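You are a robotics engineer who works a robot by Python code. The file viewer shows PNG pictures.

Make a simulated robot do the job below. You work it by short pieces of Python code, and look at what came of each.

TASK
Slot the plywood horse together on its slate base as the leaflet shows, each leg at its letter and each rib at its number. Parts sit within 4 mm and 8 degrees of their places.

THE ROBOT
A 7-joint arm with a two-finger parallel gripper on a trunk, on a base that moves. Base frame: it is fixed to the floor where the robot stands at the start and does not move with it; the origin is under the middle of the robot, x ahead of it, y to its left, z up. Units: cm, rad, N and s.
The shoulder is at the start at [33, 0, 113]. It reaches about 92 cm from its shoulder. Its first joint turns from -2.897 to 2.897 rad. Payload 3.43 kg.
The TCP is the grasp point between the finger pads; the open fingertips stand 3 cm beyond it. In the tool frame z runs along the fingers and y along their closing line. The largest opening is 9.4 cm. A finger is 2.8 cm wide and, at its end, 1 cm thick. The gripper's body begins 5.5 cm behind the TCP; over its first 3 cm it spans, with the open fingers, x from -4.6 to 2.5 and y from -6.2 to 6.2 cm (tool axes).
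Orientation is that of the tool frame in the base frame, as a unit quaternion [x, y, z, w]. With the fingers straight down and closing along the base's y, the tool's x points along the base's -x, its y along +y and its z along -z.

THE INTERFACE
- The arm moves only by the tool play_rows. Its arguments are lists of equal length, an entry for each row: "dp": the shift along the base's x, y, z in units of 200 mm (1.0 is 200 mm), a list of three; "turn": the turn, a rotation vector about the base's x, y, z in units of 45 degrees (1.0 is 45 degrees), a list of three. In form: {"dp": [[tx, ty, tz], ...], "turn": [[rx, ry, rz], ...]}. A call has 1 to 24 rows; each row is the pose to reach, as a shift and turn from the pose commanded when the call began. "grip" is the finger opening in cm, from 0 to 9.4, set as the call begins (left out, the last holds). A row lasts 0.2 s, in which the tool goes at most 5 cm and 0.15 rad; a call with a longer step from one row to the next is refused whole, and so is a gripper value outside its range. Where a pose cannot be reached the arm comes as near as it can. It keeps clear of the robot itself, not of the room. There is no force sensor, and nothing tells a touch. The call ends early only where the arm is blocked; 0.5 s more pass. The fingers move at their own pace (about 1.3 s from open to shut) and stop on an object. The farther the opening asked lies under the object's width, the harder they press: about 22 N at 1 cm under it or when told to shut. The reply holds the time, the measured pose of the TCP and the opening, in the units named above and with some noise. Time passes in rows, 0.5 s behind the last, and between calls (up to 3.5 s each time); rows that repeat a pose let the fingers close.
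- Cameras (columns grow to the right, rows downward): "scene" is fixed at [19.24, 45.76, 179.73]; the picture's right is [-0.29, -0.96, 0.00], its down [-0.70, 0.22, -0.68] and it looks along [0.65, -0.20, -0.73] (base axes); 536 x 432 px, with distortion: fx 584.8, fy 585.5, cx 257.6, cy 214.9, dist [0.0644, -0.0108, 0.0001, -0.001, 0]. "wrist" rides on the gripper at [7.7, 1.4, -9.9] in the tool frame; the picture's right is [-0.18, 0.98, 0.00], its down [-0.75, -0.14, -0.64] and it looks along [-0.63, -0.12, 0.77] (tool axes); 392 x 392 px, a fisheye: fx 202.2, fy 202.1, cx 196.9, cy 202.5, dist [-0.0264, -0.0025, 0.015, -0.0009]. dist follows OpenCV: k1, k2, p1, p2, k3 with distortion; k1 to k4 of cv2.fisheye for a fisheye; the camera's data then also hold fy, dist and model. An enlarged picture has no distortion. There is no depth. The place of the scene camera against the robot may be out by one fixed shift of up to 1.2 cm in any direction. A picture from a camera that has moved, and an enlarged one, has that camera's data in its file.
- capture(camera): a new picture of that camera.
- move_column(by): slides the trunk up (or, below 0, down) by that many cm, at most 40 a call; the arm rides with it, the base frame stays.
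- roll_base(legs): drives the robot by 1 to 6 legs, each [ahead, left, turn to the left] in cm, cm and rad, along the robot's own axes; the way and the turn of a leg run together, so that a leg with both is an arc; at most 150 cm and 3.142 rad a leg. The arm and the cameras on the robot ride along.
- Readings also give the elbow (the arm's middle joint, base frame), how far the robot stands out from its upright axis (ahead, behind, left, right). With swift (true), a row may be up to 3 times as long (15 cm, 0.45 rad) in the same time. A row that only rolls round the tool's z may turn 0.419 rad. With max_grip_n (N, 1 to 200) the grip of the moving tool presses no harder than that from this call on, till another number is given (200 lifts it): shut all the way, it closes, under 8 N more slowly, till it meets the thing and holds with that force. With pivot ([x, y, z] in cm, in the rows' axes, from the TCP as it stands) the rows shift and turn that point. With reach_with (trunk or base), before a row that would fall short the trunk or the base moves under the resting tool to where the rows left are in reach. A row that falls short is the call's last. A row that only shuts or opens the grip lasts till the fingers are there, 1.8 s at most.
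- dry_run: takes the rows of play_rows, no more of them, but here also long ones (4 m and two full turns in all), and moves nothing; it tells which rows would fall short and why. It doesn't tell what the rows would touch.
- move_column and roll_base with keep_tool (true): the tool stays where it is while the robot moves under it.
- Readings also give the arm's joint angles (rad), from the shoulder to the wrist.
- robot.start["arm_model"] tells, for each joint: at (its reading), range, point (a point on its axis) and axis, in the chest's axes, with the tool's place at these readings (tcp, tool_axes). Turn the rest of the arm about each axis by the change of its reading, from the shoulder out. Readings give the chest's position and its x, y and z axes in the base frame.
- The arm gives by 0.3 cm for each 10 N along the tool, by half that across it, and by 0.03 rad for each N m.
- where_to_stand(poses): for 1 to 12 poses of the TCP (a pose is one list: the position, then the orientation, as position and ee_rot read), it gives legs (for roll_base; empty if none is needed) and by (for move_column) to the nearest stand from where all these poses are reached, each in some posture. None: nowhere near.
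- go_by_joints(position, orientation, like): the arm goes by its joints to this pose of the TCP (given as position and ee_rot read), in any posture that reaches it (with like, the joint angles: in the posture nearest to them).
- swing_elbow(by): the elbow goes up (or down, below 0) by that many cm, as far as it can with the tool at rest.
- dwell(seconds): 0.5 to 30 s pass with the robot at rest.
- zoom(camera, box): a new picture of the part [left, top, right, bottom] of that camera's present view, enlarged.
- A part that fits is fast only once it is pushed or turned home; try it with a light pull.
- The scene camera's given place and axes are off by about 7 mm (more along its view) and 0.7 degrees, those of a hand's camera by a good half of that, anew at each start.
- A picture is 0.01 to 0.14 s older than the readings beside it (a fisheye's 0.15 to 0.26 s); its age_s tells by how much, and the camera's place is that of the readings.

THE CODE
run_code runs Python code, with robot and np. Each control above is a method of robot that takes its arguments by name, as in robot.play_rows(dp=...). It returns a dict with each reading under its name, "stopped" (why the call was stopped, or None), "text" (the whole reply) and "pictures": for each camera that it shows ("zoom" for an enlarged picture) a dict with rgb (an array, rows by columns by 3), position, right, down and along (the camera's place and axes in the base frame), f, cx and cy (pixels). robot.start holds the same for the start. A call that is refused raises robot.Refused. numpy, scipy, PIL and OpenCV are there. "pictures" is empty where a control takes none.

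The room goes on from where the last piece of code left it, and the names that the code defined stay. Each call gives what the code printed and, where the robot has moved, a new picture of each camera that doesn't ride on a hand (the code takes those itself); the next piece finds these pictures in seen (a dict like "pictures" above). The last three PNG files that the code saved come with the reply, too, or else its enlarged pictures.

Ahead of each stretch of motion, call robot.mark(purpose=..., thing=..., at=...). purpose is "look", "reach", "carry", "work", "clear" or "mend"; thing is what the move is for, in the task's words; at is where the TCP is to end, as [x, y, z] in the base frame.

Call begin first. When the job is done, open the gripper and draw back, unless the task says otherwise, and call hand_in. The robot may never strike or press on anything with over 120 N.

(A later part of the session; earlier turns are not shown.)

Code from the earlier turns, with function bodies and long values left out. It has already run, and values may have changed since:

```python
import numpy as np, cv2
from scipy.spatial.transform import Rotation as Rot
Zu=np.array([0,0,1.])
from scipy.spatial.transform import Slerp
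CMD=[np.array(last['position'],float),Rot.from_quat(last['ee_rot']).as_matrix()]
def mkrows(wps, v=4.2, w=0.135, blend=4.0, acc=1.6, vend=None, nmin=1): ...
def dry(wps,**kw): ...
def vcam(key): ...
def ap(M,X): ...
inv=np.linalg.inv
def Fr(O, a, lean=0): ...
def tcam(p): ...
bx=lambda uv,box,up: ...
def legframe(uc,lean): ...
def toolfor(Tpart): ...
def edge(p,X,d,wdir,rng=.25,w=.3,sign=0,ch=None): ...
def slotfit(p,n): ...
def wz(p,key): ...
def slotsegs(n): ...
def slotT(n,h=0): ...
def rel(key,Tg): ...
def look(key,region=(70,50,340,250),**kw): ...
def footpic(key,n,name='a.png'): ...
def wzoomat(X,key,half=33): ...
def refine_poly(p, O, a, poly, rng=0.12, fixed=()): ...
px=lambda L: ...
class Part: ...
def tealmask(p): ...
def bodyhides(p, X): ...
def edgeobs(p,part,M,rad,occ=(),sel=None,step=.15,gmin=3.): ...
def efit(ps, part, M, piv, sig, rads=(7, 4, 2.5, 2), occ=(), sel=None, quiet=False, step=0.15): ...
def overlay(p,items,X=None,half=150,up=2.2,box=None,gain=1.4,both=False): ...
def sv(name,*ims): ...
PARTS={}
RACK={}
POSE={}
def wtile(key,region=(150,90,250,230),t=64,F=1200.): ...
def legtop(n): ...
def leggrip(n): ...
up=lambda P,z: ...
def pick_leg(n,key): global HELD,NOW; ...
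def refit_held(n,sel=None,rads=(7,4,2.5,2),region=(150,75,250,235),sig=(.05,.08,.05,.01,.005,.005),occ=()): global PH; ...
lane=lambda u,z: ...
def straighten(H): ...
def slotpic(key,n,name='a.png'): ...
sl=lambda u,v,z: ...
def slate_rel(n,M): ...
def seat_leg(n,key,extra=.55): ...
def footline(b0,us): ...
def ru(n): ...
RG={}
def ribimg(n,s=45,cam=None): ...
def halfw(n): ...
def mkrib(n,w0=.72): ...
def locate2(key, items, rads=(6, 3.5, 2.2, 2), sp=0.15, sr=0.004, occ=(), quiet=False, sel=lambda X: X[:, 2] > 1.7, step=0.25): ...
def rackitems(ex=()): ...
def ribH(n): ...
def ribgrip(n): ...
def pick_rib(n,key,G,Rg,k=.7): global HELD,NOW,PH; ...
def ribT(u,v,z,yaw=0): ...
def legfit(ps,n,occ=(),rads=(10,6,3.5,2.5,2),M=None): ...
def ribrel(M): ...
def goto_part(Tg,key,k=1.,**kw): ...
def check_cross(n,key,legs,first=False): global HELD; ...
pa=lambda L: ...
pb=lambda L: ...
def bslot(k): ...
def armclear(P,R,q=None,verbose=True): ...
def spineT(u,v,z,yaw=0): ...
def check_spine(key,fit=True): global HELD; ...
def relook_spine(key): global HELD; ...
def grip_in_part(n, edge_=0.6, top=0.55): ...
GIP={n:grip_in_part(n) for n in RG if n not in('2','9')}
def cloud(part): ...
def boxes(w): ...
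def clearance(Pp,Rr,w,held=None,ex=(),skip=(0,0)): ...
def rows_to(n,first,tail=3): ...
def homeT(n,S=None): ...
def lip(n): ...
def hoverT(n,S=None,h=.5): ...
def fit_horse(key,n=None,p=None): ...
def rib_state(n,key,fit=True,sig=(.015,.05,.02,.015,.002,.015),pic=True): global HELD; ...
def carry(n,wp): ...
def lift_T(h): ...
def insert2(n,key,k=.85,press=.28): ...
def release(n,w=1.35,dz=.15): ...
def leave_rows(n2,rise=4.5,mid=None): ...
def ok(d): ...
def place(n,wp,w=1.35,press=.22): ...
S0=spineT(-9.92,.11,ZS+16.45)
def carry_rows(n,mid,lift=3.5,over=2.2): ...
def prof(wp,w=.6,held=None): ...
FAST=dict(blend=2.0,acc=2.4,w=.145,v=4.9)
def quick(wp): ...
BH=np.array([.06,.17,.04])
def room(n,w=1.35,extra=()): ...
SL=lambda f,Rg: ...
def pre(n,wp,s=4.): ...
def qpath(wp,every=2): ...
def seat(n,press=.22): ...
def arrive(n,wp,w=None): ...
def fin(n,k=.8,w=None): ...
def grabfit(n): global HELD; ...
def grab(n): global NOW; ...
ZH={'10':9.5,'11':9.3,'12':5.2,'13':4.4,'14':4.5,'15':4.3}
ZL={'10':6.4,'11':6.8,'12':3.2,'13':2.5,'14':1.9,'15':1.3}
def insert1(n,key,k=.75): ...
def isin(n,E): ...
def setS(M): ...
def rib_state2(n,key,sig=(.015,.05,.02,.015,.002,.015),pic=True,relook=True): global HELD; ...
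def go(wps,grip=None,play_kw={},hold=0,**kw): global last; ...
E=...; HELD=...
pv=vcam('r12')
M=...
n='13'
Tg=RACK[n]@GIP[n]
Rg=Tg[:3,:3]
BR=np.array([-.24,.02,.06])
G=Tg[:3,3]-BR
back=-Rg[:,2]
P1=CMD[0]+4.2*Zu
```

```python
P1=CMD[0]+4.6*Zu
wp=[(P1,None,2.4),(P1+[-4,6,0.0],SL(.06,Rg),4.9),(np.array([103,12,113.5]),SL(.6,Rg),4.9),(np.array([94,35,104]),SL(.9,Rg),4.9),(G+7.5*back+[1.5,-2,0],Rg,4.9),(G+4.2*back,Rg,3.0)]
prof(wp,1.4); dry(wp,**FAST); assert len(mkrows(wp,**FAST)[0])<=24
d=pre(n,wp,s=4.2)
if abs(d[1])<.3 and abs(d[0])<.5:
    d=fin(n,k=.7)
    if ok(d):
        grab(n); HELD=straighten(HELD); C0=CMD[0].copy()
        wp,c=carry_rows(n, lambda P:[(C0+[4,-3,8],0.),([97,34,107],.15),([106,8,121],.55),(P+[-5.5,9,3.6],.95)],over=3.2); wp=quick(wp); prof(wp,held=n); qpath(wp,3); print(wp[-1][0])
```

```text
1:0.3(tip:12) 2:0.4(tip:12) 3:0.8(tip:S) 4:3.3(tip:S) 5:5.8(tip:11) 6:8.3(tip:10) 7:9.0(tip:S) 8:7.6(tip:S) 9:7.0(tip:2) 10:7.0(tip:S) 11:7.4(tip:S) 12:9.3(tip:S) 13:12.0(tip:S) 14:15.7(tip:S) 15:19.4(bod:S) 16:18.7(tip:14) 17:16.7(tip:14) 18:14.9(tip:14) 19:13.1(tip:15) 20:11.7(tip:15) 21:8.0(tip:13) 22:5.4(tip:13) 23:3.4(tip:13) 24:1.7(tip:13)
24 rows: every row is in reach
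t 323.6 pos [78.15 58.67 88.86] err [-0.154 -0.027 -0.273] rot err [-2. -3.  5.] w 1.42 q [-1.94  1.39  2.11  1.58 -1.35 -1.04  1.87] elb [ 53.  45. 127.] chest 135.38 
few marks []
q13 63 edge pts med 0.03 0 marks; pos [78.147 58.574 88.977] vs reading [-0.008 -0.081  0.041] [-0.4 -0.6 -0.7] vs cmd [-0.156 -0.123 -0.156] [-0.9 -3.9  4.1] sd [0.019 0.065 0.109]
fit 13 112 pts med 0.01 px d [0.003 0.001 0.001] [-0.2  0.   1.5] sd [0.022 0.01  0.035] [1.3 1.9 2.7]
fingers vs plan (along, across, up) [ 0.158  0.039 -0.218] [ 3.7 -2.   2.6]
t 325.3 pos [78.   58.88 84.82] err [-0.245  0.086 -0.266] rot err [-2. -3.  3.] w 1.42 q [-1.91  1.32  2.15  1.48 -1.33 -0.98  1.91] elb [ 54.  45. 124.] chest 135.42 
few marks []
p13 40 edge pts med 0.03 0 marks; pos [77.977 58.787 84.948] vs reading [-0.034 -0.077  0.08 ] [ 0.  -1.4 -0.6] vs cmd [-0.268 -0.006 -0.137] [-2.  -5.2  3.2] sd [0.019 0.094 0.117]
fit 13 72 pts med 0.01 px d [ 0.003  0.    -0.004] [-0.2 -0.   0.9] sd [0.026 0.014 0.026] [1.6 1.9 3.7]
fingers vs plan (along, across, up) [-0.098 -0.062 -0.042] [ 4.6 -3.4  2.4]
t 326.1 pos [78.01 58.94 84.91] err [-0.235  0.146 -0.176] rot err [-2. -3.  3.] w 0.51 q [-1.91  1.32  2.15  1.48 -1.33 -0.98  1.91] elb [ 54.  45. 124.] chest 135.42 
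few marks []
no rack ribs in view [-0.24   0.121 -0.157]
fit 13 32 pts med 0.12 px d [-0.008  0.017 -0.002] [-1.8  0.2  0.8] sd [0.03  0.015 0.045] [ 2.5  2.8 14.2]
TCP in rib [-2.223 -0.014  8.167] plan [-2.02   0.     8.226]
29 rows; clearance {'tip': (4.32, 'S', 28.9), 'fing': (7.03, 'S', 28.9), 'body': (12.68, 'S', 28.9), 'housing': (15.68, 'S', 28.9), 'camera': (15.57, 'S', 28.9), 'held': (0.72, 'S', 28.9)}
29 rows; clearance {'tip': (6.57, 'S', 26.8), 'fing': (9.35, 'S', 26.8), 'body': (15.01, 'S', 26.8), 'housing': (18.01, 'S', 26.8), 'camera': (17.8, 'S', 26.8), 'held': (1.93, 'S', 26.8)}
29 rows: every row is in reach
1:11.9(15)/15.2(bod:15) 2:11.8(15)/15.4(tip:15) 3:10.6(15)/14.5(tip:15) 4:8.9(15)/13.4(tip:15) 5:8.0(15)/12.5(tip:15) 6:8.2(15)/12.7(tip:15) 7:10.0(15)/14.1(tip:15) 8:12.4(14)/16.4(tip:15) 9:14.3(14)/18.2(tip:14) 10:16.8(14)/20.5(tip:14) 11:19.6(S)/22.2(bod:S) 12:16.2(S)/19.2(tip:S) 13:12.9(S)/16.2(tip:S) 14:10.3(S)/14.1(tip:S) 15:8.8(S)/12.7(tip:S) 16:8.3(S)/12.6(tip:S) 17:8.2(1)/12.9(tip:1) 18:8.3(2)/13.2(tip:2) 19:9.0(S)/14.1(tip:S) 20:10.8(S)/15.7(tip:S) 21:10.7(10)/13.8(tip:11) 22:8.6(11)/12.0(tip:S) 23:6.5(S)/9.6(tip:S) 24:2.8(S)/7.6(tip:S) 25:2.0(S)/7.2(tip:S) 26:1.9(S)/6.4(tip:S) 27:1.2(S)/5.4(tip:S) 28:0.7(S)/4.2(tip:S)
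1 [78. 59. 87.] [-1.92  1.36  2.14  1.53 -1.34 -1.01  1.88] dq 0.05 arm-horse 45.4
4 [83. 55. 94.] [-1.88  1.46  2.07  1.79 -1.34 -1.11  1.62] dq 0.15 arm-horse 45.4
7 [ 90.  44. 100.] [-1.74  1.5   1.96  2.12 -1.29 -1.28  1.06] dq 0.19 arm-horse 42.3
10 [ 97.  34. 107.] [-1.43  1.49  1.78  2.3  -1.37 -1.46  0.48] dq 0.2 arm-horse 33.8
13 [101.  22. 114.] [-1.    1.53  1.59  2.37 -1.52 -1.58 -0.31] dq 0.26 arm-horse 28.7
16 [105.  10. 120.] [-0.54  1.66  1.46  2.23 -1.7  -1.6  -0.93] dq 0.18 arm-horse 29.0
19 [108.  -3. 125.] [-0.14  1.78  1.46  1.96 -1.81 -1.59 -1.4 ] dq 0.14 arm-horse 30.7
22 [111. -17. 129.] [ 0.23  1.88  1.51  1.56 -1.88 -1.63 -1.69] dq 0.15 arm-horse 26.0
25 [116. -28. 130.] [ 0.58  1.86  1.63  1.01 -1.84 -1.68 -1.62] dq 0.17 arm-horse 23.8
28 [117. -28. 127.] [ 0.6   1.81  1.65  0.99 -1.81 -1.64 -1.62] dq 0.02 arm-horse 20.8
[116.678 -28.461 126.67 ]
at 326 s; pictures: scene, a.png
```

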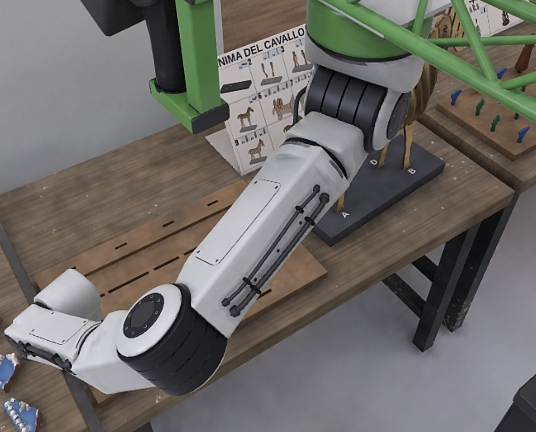

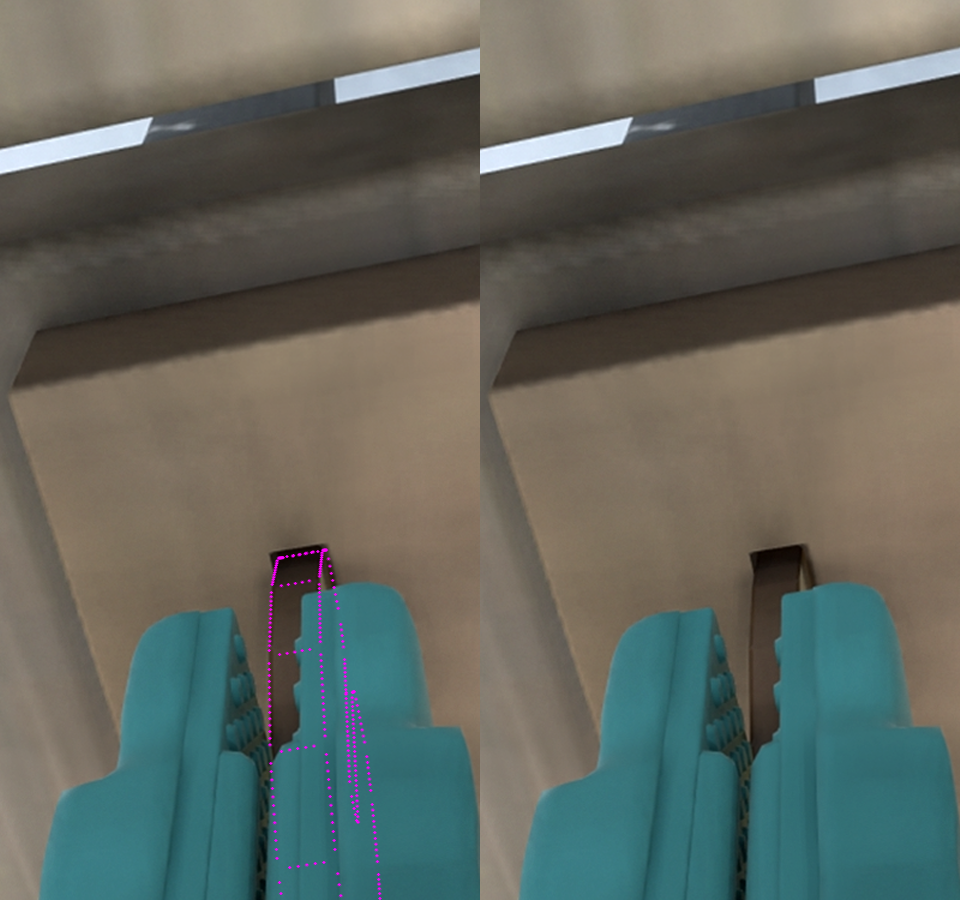

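```python
def carry2(n,mid,hh=3.,lift=3.,vl=2.4):
    P,R=toolfor(hoverT(n,S0)); P=P-BH+hh*Zu
    wp=[(CMD[0]+lift*Zu,None,vl)]+[(np.asarray(p,float),Slerp([0,1],Rot.from_matrix([CMD[1],R]))(f_).as_matrix(),4.9) for p,f_ in mid(P)]+[(P,R,4.9)]
    prof(wp,held=n); dry(wp,**FAST); return wp
BH=np.array([.12,.2,.1])
wp=carry2(n,lambda P:[(C0+[3.5,-3,6.5],0.),([95,33,106.5],.15),([104.5,8,120],.55),(P+[-4.5,8,0],.96)],hh=3.2)
qpath(wp,3); print(wp[-1][0])
sv('a.png',seen['scene']['rgb'][:50,:50])
```

```text
1:11.9(15)/15.2(bod:15) 2:11.0(15)/14.7(tip:15) 3:8.7(15)/12.8(tip:15) 4:6.8(15)/11.4(tip:15) 5:6.7(15)/11.3(tip:15) 6:8.1(15)/12.4(tip:15) 7:10.6(14)/14.8(tip:15) 8:12.5(14)/16.6(tip:14) 9:15.0(14)/19.0(tip:14) 10:18.1(14)/21.7(tip:14) 11:15.6(S)/18.8(tip:S) 12:12.1(S)/15.6(tip:S) 13:9.2(S)/13.4(tip:S) 14:7.6(S)/12.0(tip:S) 15:7.2(S)/11.9(tip:S) 16:7.3(1)/12.2(tip:S) 17:7.4(2)/12.6(tip:2) 18:8.6(S)/13.7(tip:S) 19:10.7(3)/14.7(tip:10) 20:9.3(10)/12.3(tip:11) 21:7.0(11)/10.3(tip:S) 22:4.5(S)/8.0(tip:S) 23:2.0(S)/7.3(tip:S) 24:2.1(S)/7.3(tip:S)
24 rows: every row is in reach
1 [78. 59. 87.] [-1.92  1.36  2.14  1.54 -1.34 -1.01  1.88] dq 0.06 arm-horse 45.4
4 [84. 51. 94.] [-1.87  1.46  2.07  1.89 -1.29 -1.14  1.47] dq 0.19 arm-horse 45.4
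7 [ 91.  40. 102.] [-1.71  1.47  1.93  2.23 -1.27 -1.35  0.89] dq 0.2 arm-horse 39.1
10 [ 97.  29. 109.] [-1.34  1.45  1.73  2.41 -1.37 -1.55  0.19] dq 0.28 arm-horse 31.2
13 [101.  17. 115.] [-0.81  1.51  1.52  2.39 -1.56 -1.65 -0.63] dq 0.25 arm-horse 27.5
16 [106.   4. 121.] [-0.35  1.65  1.43  2.17 -1.71 -1.65 -1.21] dq 0.17 arm-horse 28.9
19 [109.  -9. 126.] [ 0.04  1.76  1.44  1.81 -1.79 -1.65 -1.57] dq 0.14 arm-horse 27.2
22 [113. -23. 130.] [ 0.42  1.83  1.51  1.28 -1.8  -1.7  -1.71] dq 0.2 arm-horse 24.3
24 [117. -28. 130.] [ 0.61  1.82  1.57  0.94 -1.77 -1.72 -1.61] dq 0.12 arm-horse 23.9
[116.618 -28.491 129.81 ]
at 326 s; pictures: scene, a.png
```

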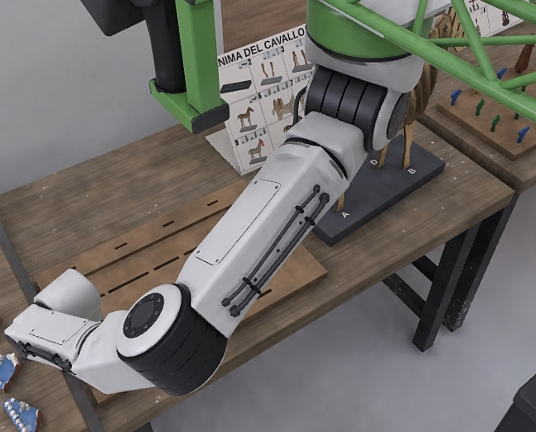

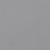

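```python
E=carry(n,wp)
```

```text
t 331.5 pos [116.24 -28.21 129.98] err [-0.378  0.281  0.17 ] rot err [-2. -4. -5.] w 0.51 q [ 0.6   1.8   1.51  0.97 -1.72 -1.75 -1.62] elb [109.   3. 144.] chest 135.06 
spine at [[-9.932, 0.11, 21.418], [8.268, 0.101, 21.419]] [-0.3 -0.1 -0.5]
fit 13 55 pts med 0.22 px d [-0.026  0.038 -0.024] [-6.3  4.7 -2.6] sd [0.012 0.01  0.019] [1.5 1.4 8.3]
rib 13 vs home: foot (b,-a,up) [-0.124  0.303 11.788] middle [-0.117  0.328 11.788] rot [-6.7  2.  -6.2] | seen-cmd [-0.088  0.499  0.136]
at 332 s; pictures: scene, a.png
```

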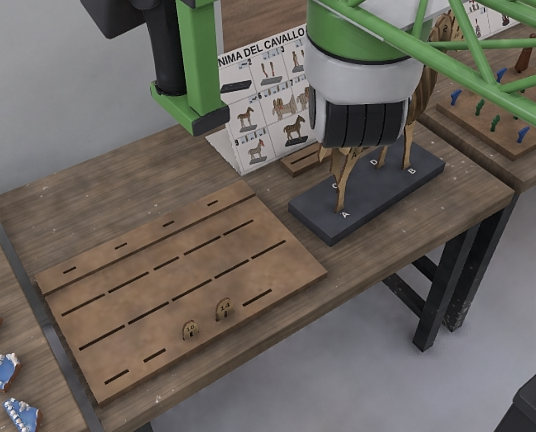

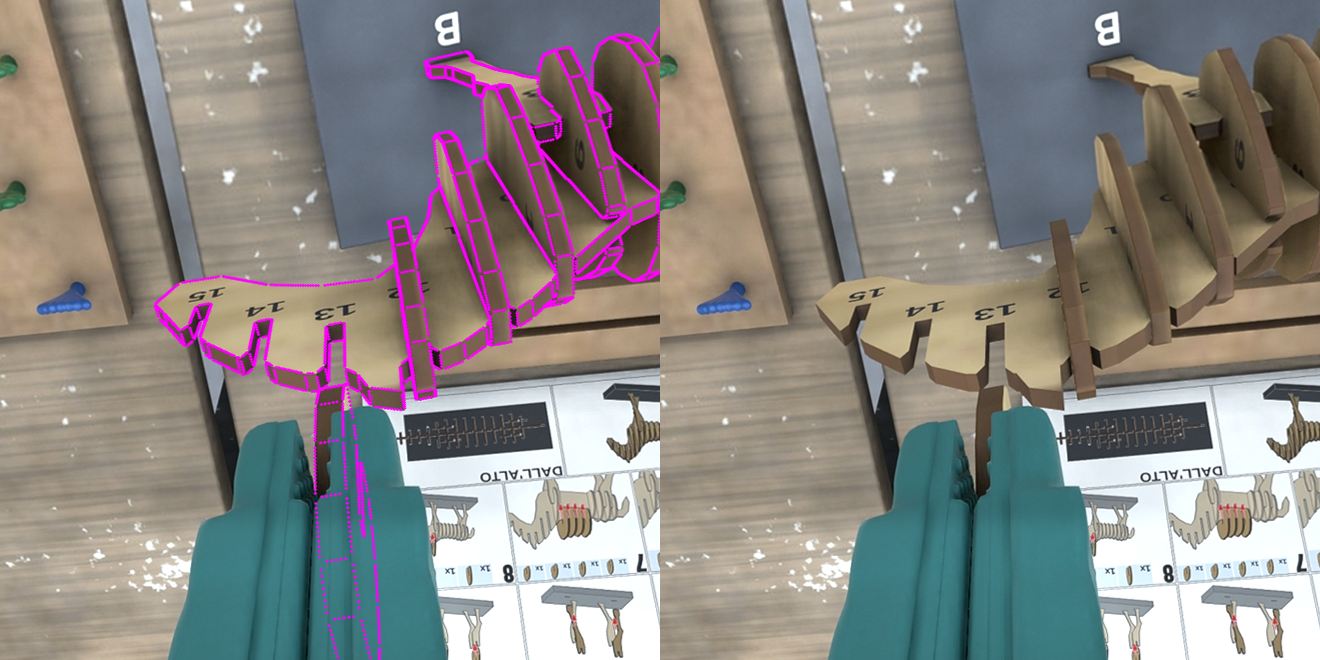

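```python
def insert1(n,key,k=.6,typ=np.array([.13,.19,.14]),drop=1.8):
    P,R=goto_part(homeT(n)@lift_T(ZL[n]),key,k=k); P=P-(1-k)*typ; Ph,_=toolfor(homeT(n))
    robot.mark(purpose='work',thing='rib '+n,at=Ph.round(1).tolist())
    go([(up(P,CMD[0][2]-drop),R,.9),(up(P,P[2]+ZH[n]-ZL[n]),R,1.0),(P,R,.5)],blend=0,hold=2,acc=.8); return rib_state(n,'i'+n)
HELD=straighten(HELD)
E=insert1(n,'h'+n); print(isin(n,E))
```

```text
t 335.1 pos [116.7  -28.72 120.56] err [-0.055 -0.076  0.043] rot err [-1.  1.  1.] w 0.51 q [ 0.59  1.67  1.56  1.03 -1.64 -1.63 -1.66] elb [110.   3. 139.] chest 135.18 
spine at [[-9.769, 0.035, 21.442], [8.43, 0.142, 21.427]] [-2.3  0.8  5.9]
fit 13 62 pts med 0.02 px d [ 0.001  0.032 -0.   ] [-4.9  0.3 -4.6] sd [0.012 0.01  0.018] [1.5 1.4 7.7]
rib 13 vs home: foot (b,-a,up) [-0.053 -0.035  2.508] middle [-0.053 -0.016  2.507] rot [-5.   0.1 -5.2] | seen-cmd [0.162 0.221 0.148]
True
at 335 s; pictures: scene, a.png
```

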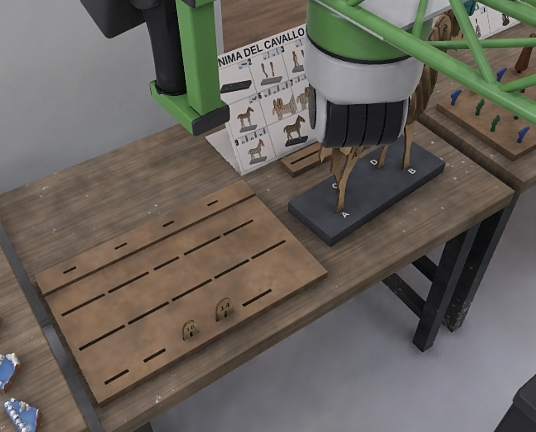

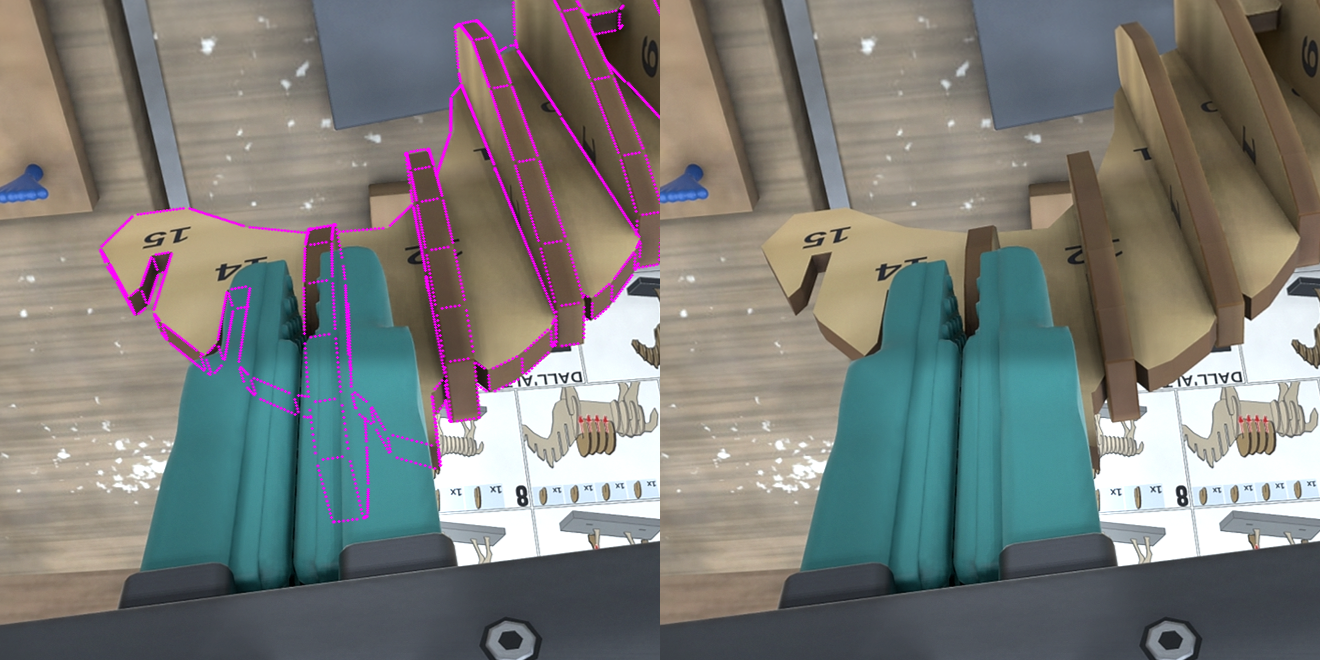

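```python
def insert2(n,key,k=.85,press=.04):
    P,R=goto_part(homeT(n),key,k=k); dS=.6*(homeT(n,S0)-homeT(n))[:3,3]; dS[2]=0; P=P+dS-(1-k)*np.array([.13,.19,.14])
    go([(P+.3*Zu,R,.8),(P-press*Zu,R,.3)],blend=0,hold=2,acc=.8); return rib_state(n,'j'+n,sig=(.03,.05,.04,.015,.01,.015))
HELD=straighten(HELD); E=insert2(n,'i'+n,press=.04)
```

```text
t 336.6 pos [116.46 -28.68 118.12] err [-0.24  -0.132  0.15 ] rot err [ 1. -3.  2.] w 0.51 q [ 0.59  1.64  1.59  1.04 -1.63 -1.59 -1.67] elb [110.   3. 138.] chest 135.4 
spine at [[-9.931, 0.115, 21.55], [8.269, 0.086, 21.425]] [ 2.9  6.9 -1.6]
fit 13 61 pts med 0.18 px d [0.01  0.019 0.005] [-1.4  1.3 -2.5] sd [0.027 0.011 0.038] [1.5 3.4 7.8]
rib 13 vs home: foot (b,-a,up) [-0.052 -0.07   0.046] middle [-0.032 -0.04   0.046] rot [-7.6  5.1  4.1] | seen-cmd [0.017 0.101 0.162]
at 337 s; pictures: scene, a.png
```

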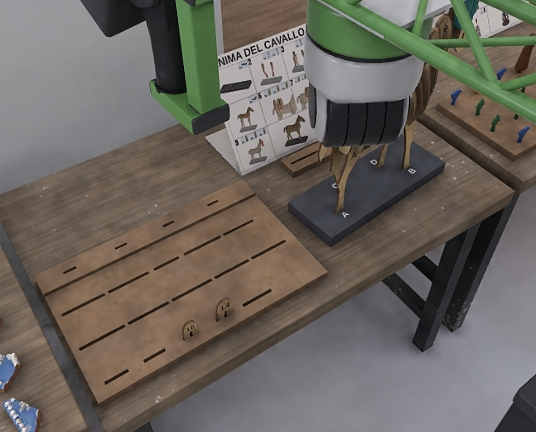

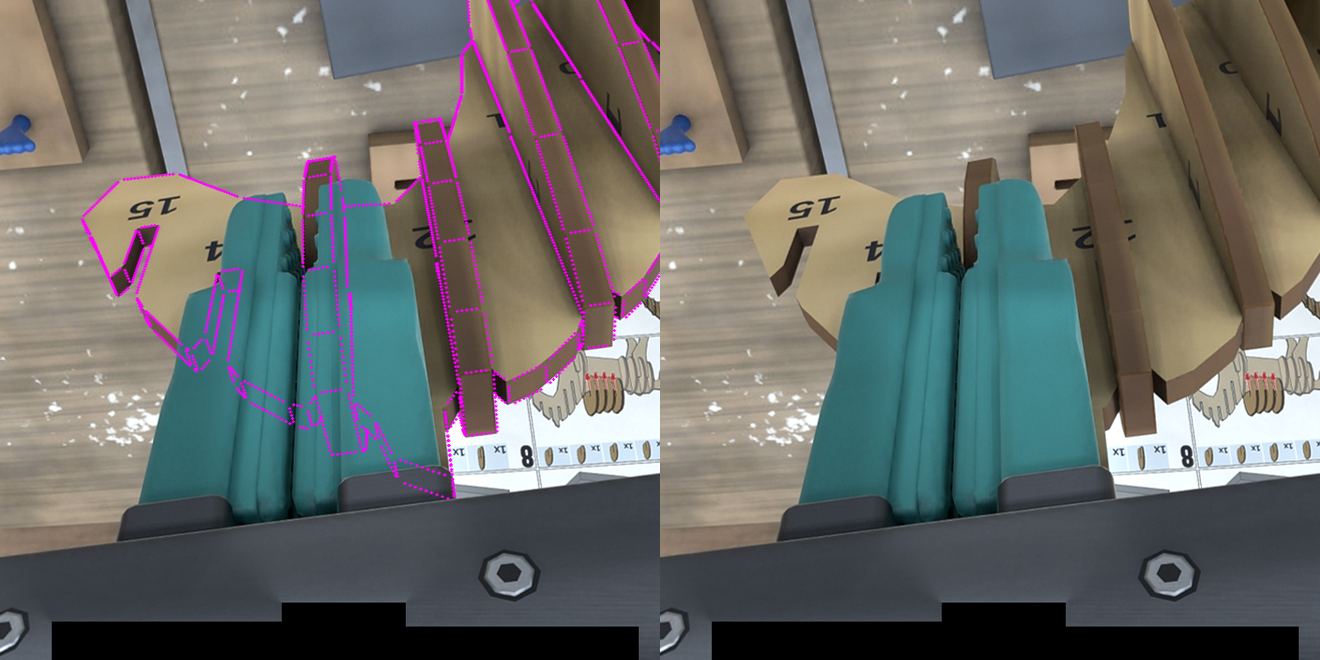

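```python
release('13',w=1.3,dz=.15)
look('r13',region=(50,40,350,260),quiet=True); fit_horse('r13')
pv=vcam('r13'); M=efit(pv,PARTS['13'],POSE['13'],(0,0,4),(.03,.03,.2,.005,.005,.02),rads=(8,4,2.5,2),occ=[(PARTS[k],POSE[k]) for k in POSE if k!='13'])
print((inv(homeT('13'))@M)[:3,3])
sv('a.png',overlay(pv,[(PARTS[k],POSE[k]) for k in POSE],X=ap(homeT('13'),[-1,0,5]),half=330,up=1.0,both=True))
n='14'
Tg=RACK[n]@GIP[n]; Rg=Tg[:3,:3]; G=Tg[:3,3]-BR; back=-Rg[:,2]; P1=CMD[0]+5.6*Zu
for mids in ([([103,10,112],.65),([93,30,99],.95)],[([105,12,113],.65),([95,33,101],.95)]):
    wp=[(P1,None,2.4),(P1+[-4.5,6,0.],SL(.06,Rg),4.9)]+[(np.array(p,float),SL(f,Rg),4.9) for p,f in mids]+[(G+7.5*back+[1.5,0,0],Rg,4.9),(G+4.2*back,Rg,3.0)]
    prof(wp,1.35); dry(wp,**FAST); qpath(wp,3); print()
```

```text
t 337.4 pos [116.52 -28.64 117.98] err [-0.18  -0.092 -0.14 ] rot err [ 1. -3.  2.] w 1.27 q [ 0.58  1.64  1.59  1.05 -1.63 -1.59 -1.67] elb [110.   4. 138.] chest 135.38 
spine at [[-9.892, 0.092, 21.438], [8.308, 0.098, 21.43]] [0.7 0.4 0.3]
fit 13 93 pts med 0.01 px d [-0.002 -0.005 -0.035] [ 1.5 -0.1  7.1] sd [0.026 0.014 0.058] [1.4 4.4 6. ]
[-0.002  0.001 -0.035]
1:0.2(tip:13) 2:0.5(tip:13) 3:0.8(tip:S) 4:1.9(tip:S) 5:4.1(tip:12) 6:5.8(tip:11) 7:8.0(tip:10) 8:8.5(tip:3) 9:6.6(tip:S) 10:5.6(tip:2) 11:5.6(tip:1) 12:5.7(tip:S) 13:7.1(tip:S) 14:9.7(tip:S) 15:13.3(tip:S) 16:16.1(bod:S) 17:13.4(tip:14) 18:9.4(tip:14) 19:6.1(tip:14) 20:3.6(tip:14) 21:1.7(tip:14)
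21 rows: every row is in reach
1 [117. -29. 120.] [ 0.58  1.67  1.57  1.04 -1.65 -1.62 -1.66] dq 0.03 arm-horse 14.4
4 [113. -24. 124.] [ 0.43  1.72  1.52  1.33 -1.69 -1.66 -1.73] dq 0.22 arm-horse 18.4
7 [109. -11. 119.] [ 0.08  1.64  1.51  1.83 -1.65 -1.61 -1.49] dq 0.15 arm-horse 22.1
10 [105.   3. 115.] [-0.31  1.57  1.58  2.18 -1.56 -1.57 -1.06] dq 0.17 arm-horse 22.2
13 [101.  15. 109.] [-0.75  1.54  1.77  2.4  -1.4  -1.46 -0.49] dq 0.17 arm-horse 21.2
16 [ 95.  26. 102.] [-1.16  1.61  2.09  2.42 -1.2  -1.2   0.13] dq 0.22 arm-horse 25.6
19 [88. 35. 93.] [-1.39  1.65  2.42  2.27 -1.01 -0.9   0.58] dq 0.11 arm-horse 33.4
21 [85. 36. 89.] [-1.43  1.58  2.51  2.19 -0.91 -0.84  0.62] dq 0.05 arm-horse 34.8

1:0.2(tip:13) 2:0.4(tip:13) 3:0.8(tip:S) 4:1.8(tip:S) 5:3.9(tip:S) 6:5.6(tip:11) 7:7.8(tip:10) 8:9.4(tip:3) 9:7.7(tip:S) 10:6.7(tip:2) 11:6.5(tip:S) 12:6.7(tip:S) 13:7.8(tip:S) 14:9.8(tip:S) 15:13.0(tip:S) 16:16.3(bod:S) 17:17.6(tip:14) 18:14.1(tip:14) 19:9.9(tip:14) 20:6.1(tip:14) 21:3.5(tip:14) 22:1.7(tip:14)
22 rows: every row is in reach
1 [117. -29. 120.] [ 0.58  1.67  1.57  1.04 -1.65 -1.62 -1.66] dq 0.03 arm-horse 14.4
4 [113. -24. 124.] [ 0.44  1.72  1.52  1.31 -1.69 -1.66 -1.72] dq 0.22 arm-horse 18.3
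7 [110. -11. 120.] [ 0.08  1.65  1.5   1.8  -1.66 -1.62 -1.49] dq 0.14 arm-horse 22.0
10 [107.   2. 116.] [-0.31  1.58  1.55  2.13 -1.59 -1.59 -1.04] dq 0.17 arm-horse 23.3
13 [103.  15. 111.] [-0.75  1.54  1.67  2.32 -1.47 -1.52 -0.45] dq 0.18 arm-horse 22.9
16 [ 98.  27. 105.] [-1.18  1.56  1.92  2.37 -1.31 -1.33  0.18] dq 0.23 arm-horse 26.7
19 [91. 34. 96.] [-1.46  1.58  2.22  2.29 -1.12 -1.09  0.66] dq 0.11 arm-horse 32.4
22 [85. 36. 89.] [-1.57  1.5   2.43  2.19 -0.92 -0.96  0.77] dq 0.04 arm-horse 34.8
at 337 s; pictures: scene, a.png
```

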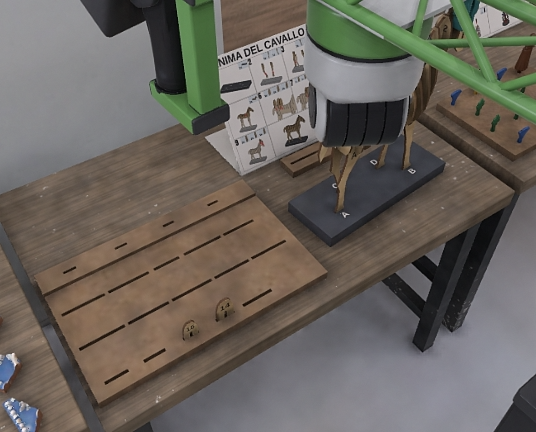

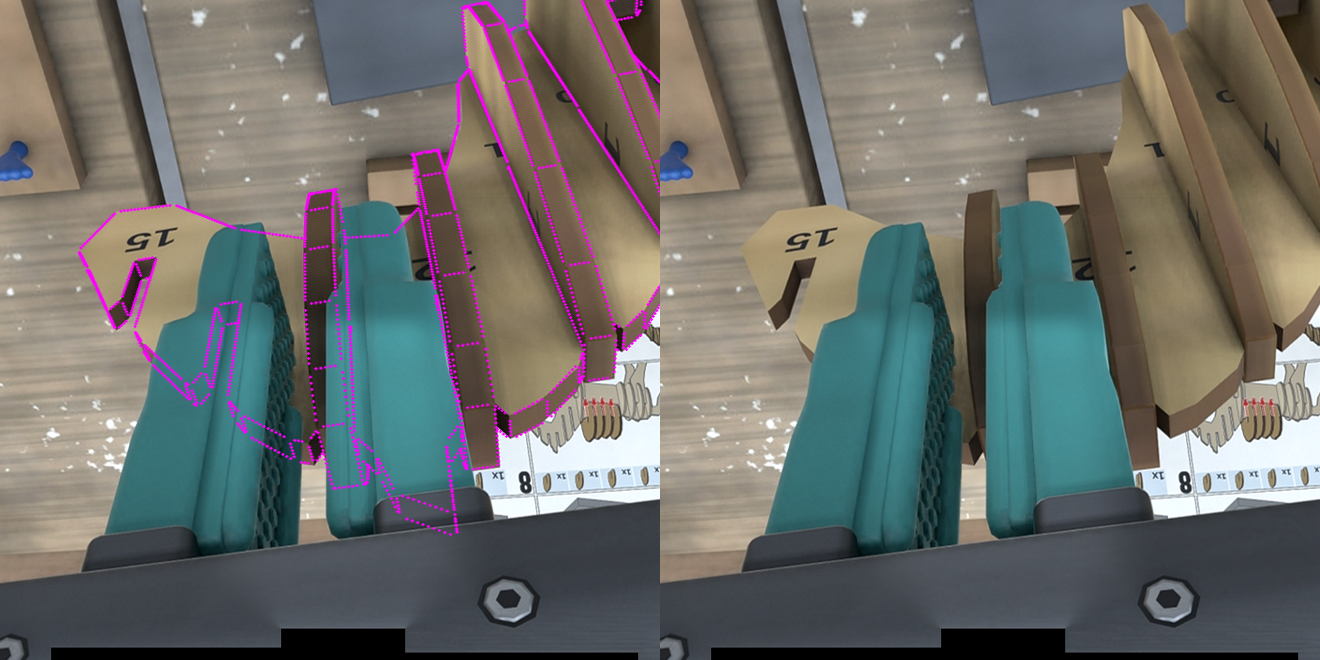

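```python
from PIL import ImageDraw
def overlap(n,G=None):
    G=GIP[n] if G is None else G; xs,zs=np.meshgrid(np.arange(-1.4,1.4,.05),np.arange(-2.5,3,.05)); X=ap(G,np.c_[xs.ravel(),0*xs.ravel(),zs.ravel()])
    P=PARTS[n].poly.astype(np.float32); ins=np.array([cv2.pointPolygonTest(P,(float(a),float(b)),False)>0 for a,b in X[:,[0,2]]])
    return round(ins.sum()*.0025,2), P[:,0].max().round(2)
import cv2
print({k:overlap(k) for k in ['4','10','11','12','13','14','15']})
d=pre(n,wp,s=4.2)
```

```text
{'4': (np.float64(5.5), np.float32(4.3)), '10': (np.float64(2.69), np.float32(3.99)), '11': (np.float64(2.19), np.float32(2.99)), '12': (np.float64(2.22), np.float32(2.2)), '13': (np.float64(2.57), np.float32(2.3)), '14': (np.float64(2.1), np.float32(1.99)), '15': (np.float64(1.5), np.float32(1.6))}
t 342.3 pos [85.07 35.63 88.65] err [-0.085 -0.091 -0.001] rot err [-4. -2.  2.] w 1.27 q [-1.74  1.38  2.33  2.2  -0.92 -1.12  0.94] elb [ 59.  48. 125.] chest 135.06 
few marks ['t37']
q14 143 edge pts med 0.24 1 marks; pos [85.024 35.532 88.771] vs reading [-0.021 -0.074  0.123] [-1.1 -1.7  0.6] vs cmd [-0.131 -0.188  0.12 ] [-4.2 -2.7  4.2] sd [0.015 0.016 0.039]
fit 14 95 pts med 0.17 px d [-0.012  0.014  0.009] [-0.3  0.2  5.5] sd [0.025 0.011 0.036] [1.6 1.9 3.3]
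fingers vs plan (along, across, up) [0.24  0.036 0.051] [ 1.7 -5.  -1.2]
at 342 s; pictures: scene, a.png
```

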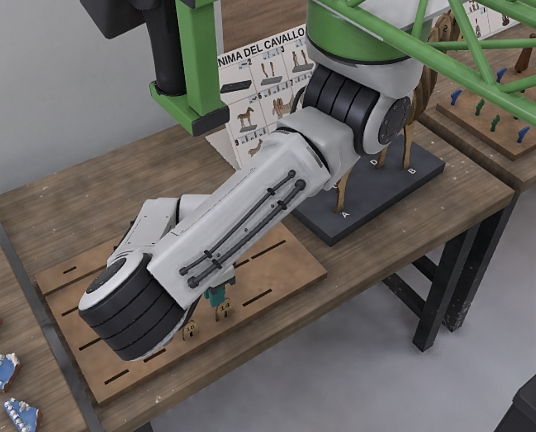

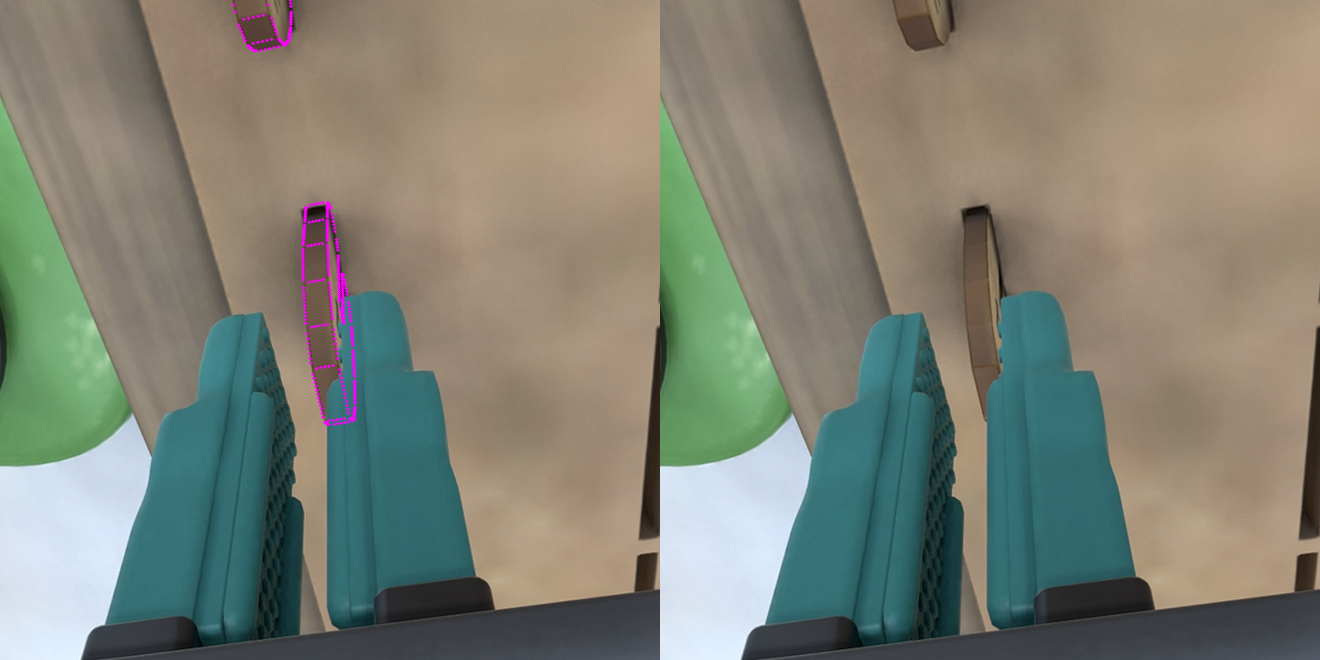

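```python
d=fin(n,k=.4)
if abs(d[0])<.22 and abs(d[1])<.25 and abs(d[2])<.25:
    grab(n); HELD=straighten(HELD); C0=CMD[0].copy()
    wp=carry2(n,lambda P:[(C0+[5,-1,7.5],0.02),([98,27,104],.15),([105,7,118],.55),(P+[-6,8.5,2.2],.93),(P+[-1.6,1.6,1.6],1.)],hh=2.6); qpath(wp,3); print(wp[-1][0])
```

```text
t 343.6 pos [84.98 35.8  84.48] err [-0.134 -0.016  0.044] rot err [-4. -2. -3.] w 1.27 q [-1.73  1.31  2.39  2.09 -0.86 -1.06  0.96] elb [ 60.  48. 123.] chest 135.06 
few marks []
p14 125 edge pts med 0.23 0 marks; pos [84.968 35.737 84.571] vs reading [-0.055 -0.001  0.048] [ 0.1 -0.1 -0.2] vs cmd [-0.146 -0.078  0.135] [-4.4 -1.4 -2.7] sd [0.007 0.011 0.033]
fit 14 65 pts med 0.01 px d [ 0.    -0.013  0.003] [-2.2  0.2 -1.2] sd [0.026 0.014 0.026] [1.8 1.9 3.9]
fingers vs plan (along, across, up) [0.027 0.037 0.047] [ 2.2 -4.8 -1.4]
t 344.6 pos [84.85 35.69 84.51] err [-0.264 -0.126  0.074] rot err [-6. -1. -3.] w 0.48 q [-1.73  1.31  2.39  2.09 -0.86 -1.07  0.96] elb [ 60.  48. 123.] chest 135.06 
few marks []
g14 88 edge pts med 0.19 0 marks; pos [84.967 35.746 84.61 ] vs reading [0.065 0.035 0.102] [ 0.4  0.4 -0.7] vs cmd [-0.148 -0.07   0.174] [-4.8 -0.9 -2.3] sd [0.018 0.014 0.048]
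fit 14 19 pts med 0.21 px d [-0.004  0.091 -0.004] [-7.4  0.2 -0.4] sd [0.049 0.02  0.05 ] [ 4.1  3.  14.8]
TCP in rib [-1.997 -0.045  7.833] plan [-2.02   0.     7.744]
1:4.4(15)/3.2(tip:15) 2:4.6(15)/4.1(tip:15) 3:6.1(15)/6.2(tip:15) 4:9.5(15)/10.1(tip:15) 5:13.8(15)/14.7(tip:15) 6:18.2(15)/19.4(tip:15) 7:15.8(S)/17.2(bod:S) 8:12.2(S)/14.9(tip:S) 9:9.2(S)/11.8(tip:S) 10:6.5(S)/10.0(tip:S) 11:5.3(S)/9.1(tip:S) 12:5.1(S)/9.2(tip:S) 13:5.4(1)/9.9(tip:S) 14:5.8(2)/10.7(tip:S) 15:7.2(S)/12.1(tip:S) 16:9.6(3)/13.6(tip:10) 17:8.6(10)/11.5(tip:11) 18:6.6(11)/10.0(tip:S) 19:5.1(S)/8.2(tip:S) 20:1.7(S)/6.8(tip:S) 21:1.4(S)/6.1(tip:S) 22:2.6(S)/5.7(tip:S)
22 rows: every row is in reach
1 [85. 36. 86.] [-1.72  1.34  2.35  2.14 -0.89 -1.1   0.94] dq 0.04 arm-horse 34.7
4 [92. 33. 95.] [-1.56  1.34  2.11  2.27 -1.04 -1.33  0.7 ] dq 0.14 arm-horse 30.2
7 [ 98.  26. 105.] [-1.23  1.32  1.77  2.37 -1.25 -1.61  0.17] dq 0.2 arm-horse 26.0
10 [102.  15. 113.] [-0.74  1.34  1.51  2.35 -1.45 -1.78 -0.62] dq 0.25 arm-horse 24.1
13 [106.   3. 120.] [-0.3   1.47  1.35  2.15 -1.6  -1.8  -1.22] dq 0.16 arm-horse 26.9
16 [109. -10. 124.] [ 0.08  1.6   1.32  1.82 -1.66 -1.81 -1.55] dq 0.13 arm-horse 26.1
19 [112. -22. 129.] [ 0.43  1.71  1.34  1.34 -1.66 -1.82 -1.71] dq 0.18 arm-horse 24.1
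22 [118. -31. 127.] [ 0.7   1.72  1.43  0.81 -1.57 -1.78 -1.55] dq 0.1 arm-horse 21.7
[117.795 -30.82  127.221]
at 345 s; pictures: scene, a.png
```

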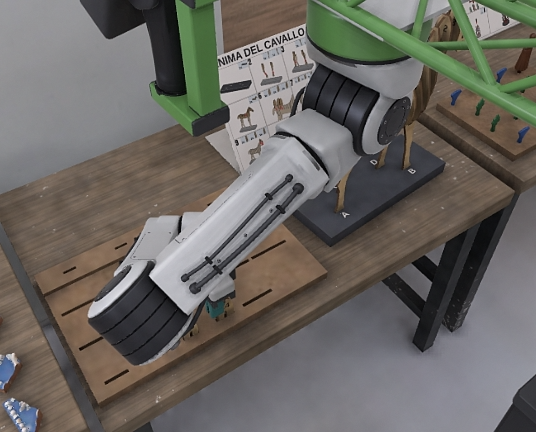

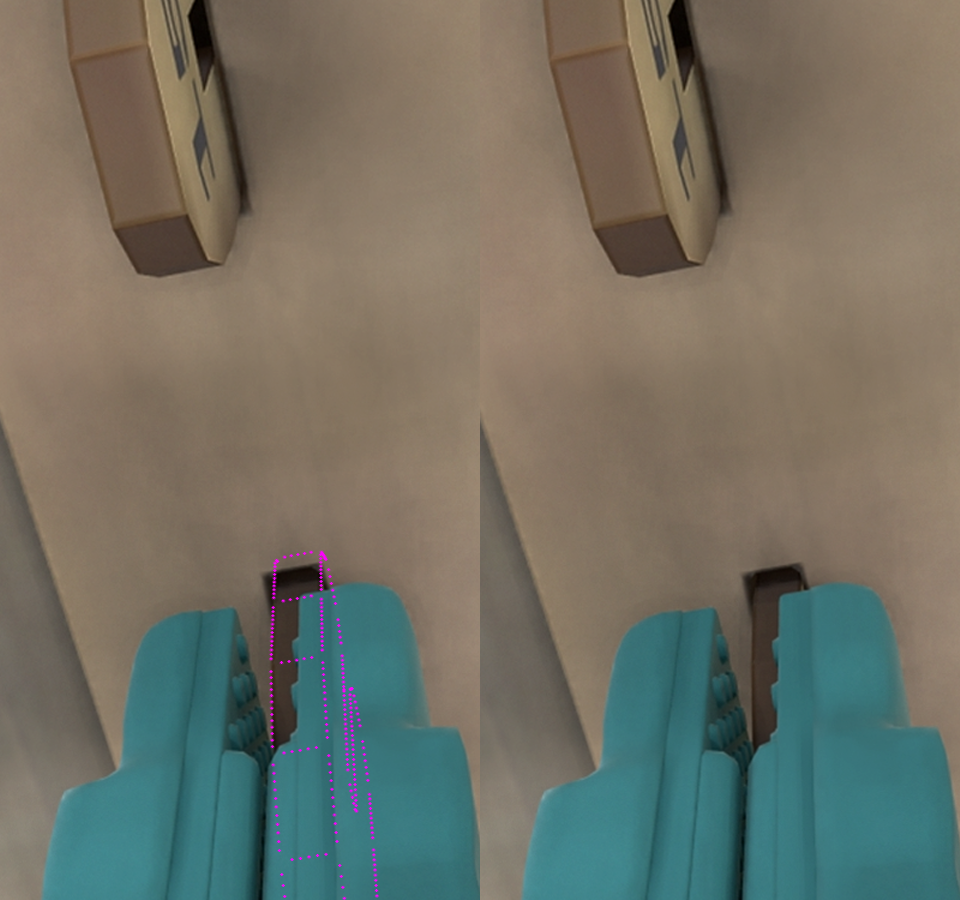

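```python
wp=carry2(n,lambda P:[(C0+[5,-1,7.5],0.02),([98,27,104.5],.15),([105,7,118.5],.55),(P+[-6.3,8.5,3.2],.93),(P+[-1.2,1.2,3.2],1.)],hh=2.2)
Pp,Rr=mkrows(wp,**FAST); c=clearance(Pp,Rr,.6,held=n,skip=(2,0))
if len(Pp)<=24 and c['held'][0]>1.9: E=carry(n,wp)
```

```text
1:4.4(15)/3.2(tip:15) 2:4.7(15)/4.1(tip:15) 3:6.2(15)/6.3(tip:15) 4:9.8(15)/10.4(tip:15) 5:14.1(15)/15.1(tip:15) 6:18.6(15)/19.6(bod:S) 7:15.6(S)/17.4(bod:S) 8:12.1(S)/14.8(tip:S) 9:9.0(S)/11.8(tip:S) 10:6.5(S)/10.2(tip:S) 11:5.5(S)/9.5(tip:S) 12:5.4(S)/9.8(tip:S) 13:5.9(1)/10.5(tip:S) 14:6.6(2)/11.3(tip:S) 15:8.2(S)/12.9(tip:S) 16:10.7(3)/13.6(tip:10) 17:8.6(S)/11.6(tip:11) 18:6.7(11)/9.9(tip:S) 19:4.6(S)/8.5(tip:S) 20:2.6(S)/7.6(tip:S) 21:2.5(S)/6.6(tip:S) 22:2.3(S)/5.3(tip:S)
22 rows: every row is in reach
22 rows; clearance {'tip': (5.21, '15', 2.0), 'fing': (7.11, '15', 2.0), 'body': (11.66, '15', 2.0), 'housing': (14.26, '15', 2.0), 'camera': (13.12, '15', 2.0), 'held': (2.49, 'S', 20.4)}
t 349.6 pos [117.54 -30.79 126.77] err [-0.255  0.03  -0.051] rot err [-3. -1. -3.] w 0.48 q [ 0.69  1.74  1.5   0.83 -1.64 -1.73 -1.56] elb [108.   0. 142.] chest 135.2 
spine at [[-9.914, 0.091, 21.431], [8.286, 0.094, 21.424]] [-0.5  0.4  0.1]
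fit 14 37 pts med 0.50 px d [0.004 0.024 0.003] [-3.6 -0.6  1.8] sd [0.012 0.014 0.019] [ 2.3  1.6 14.5]
rib 14 vs home: foot (b,-a,up) [-0.156  0.06  10.523] middle [-0.155  0.078 10.523] rot [-4.8  0.3  1.1] | seen-cmd [-0.051  0.194  0.121]
at 350 s; pictures: scene, a.png
```

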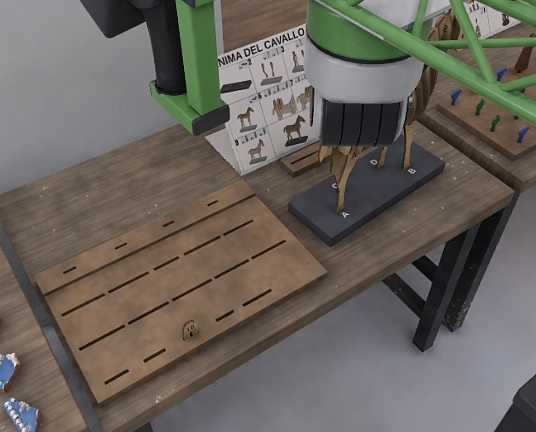

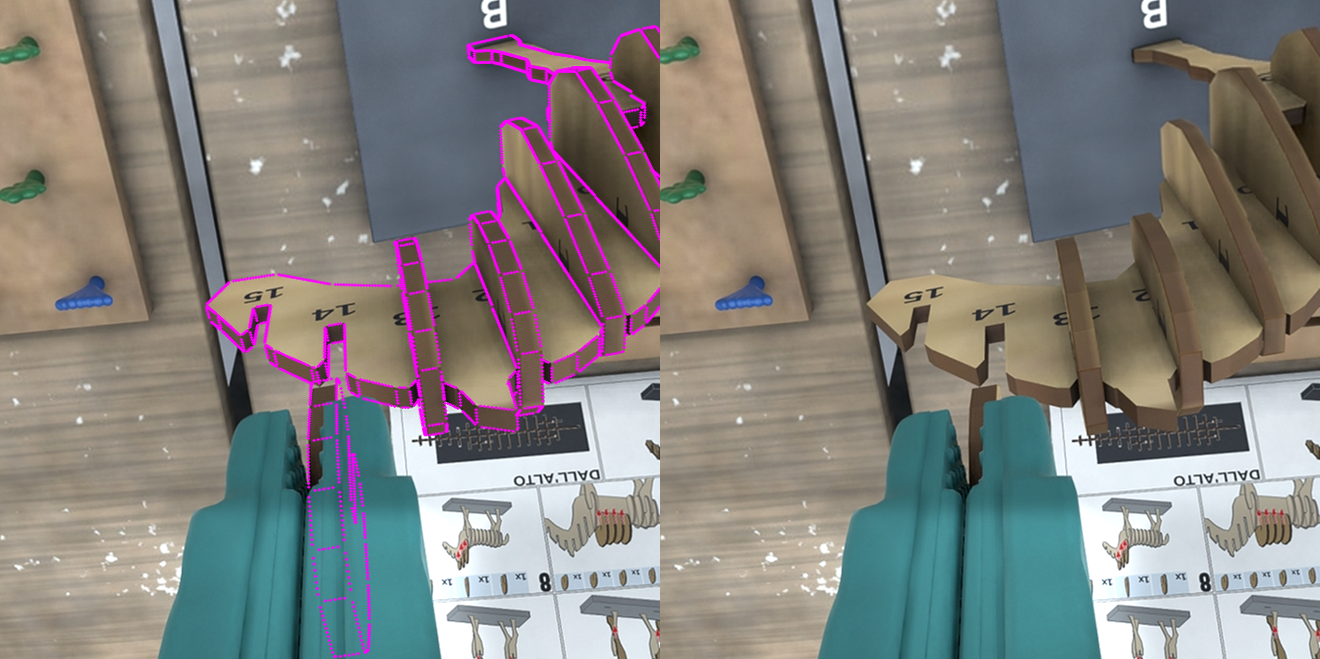

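```python
print(PARTS['14'].poly.round(2).tolist()); print(RG['14'])
H0=HELD.copy()
H1=refit_held(n,rads=(14,8,4,2.5,2),sig=(.15,.05,.15,.015,.03,.015),region=(150,85,250,235)); print(inv(H1)[:3,3])
im0=overlay(PH,[(PARTS[n],H0)],box=(180,430,460,900),up=2,both=True); sv('a.png',im0)
im1=overlay(PH,[(PARTS[n],H1)],box=(180,430,460,900),up=2,both=True); sv('b.png',im1)
```

```text
[[-0.31, 3.61], [-0.31, 0.55], [-0.62, 0.0], [-1.4, 0.0], [-1.91, 0.72], [-1.95, 2.02], [-1.99, 3.6], [-1.8, 5.19], [-1.35, 6.48], [-0.72, 7.2], [0.72, 7.2], [1.35, 6.48], [1.8, 5.19], [1.99, 3.6], [1.95, 2.02], [1.91, 0.72], [1.4, 0.0], [0.62, 0.0], [0.31, 0.55], [0.31, 3.61]]
{'b': -28.51575, 'u': np.float64(4.187434274715033), 'vs': np.float64(4.254565938483887), 'vt': np.float64(7.843965373362876), 'hw': 2.0, 'sw': np.float64(0.623960519961205), 'v': array([0.72 , 2.017, 3.602, 5.187, 6.484, 7.204]), 'w': array([1.906, 1.948, 1.991, 1.798, 1.349, 0.722])}
fit 14 38 pts med 0.50 px d [0.012 0.022 0.017] [ -8.3 -16.8  -1.7] sd [0.111 0.025 0.132] [ 3.1 15.  13.7]
[-2.031 -0.034  7.813]
at 350 s; pictures: a.png, b.png
```

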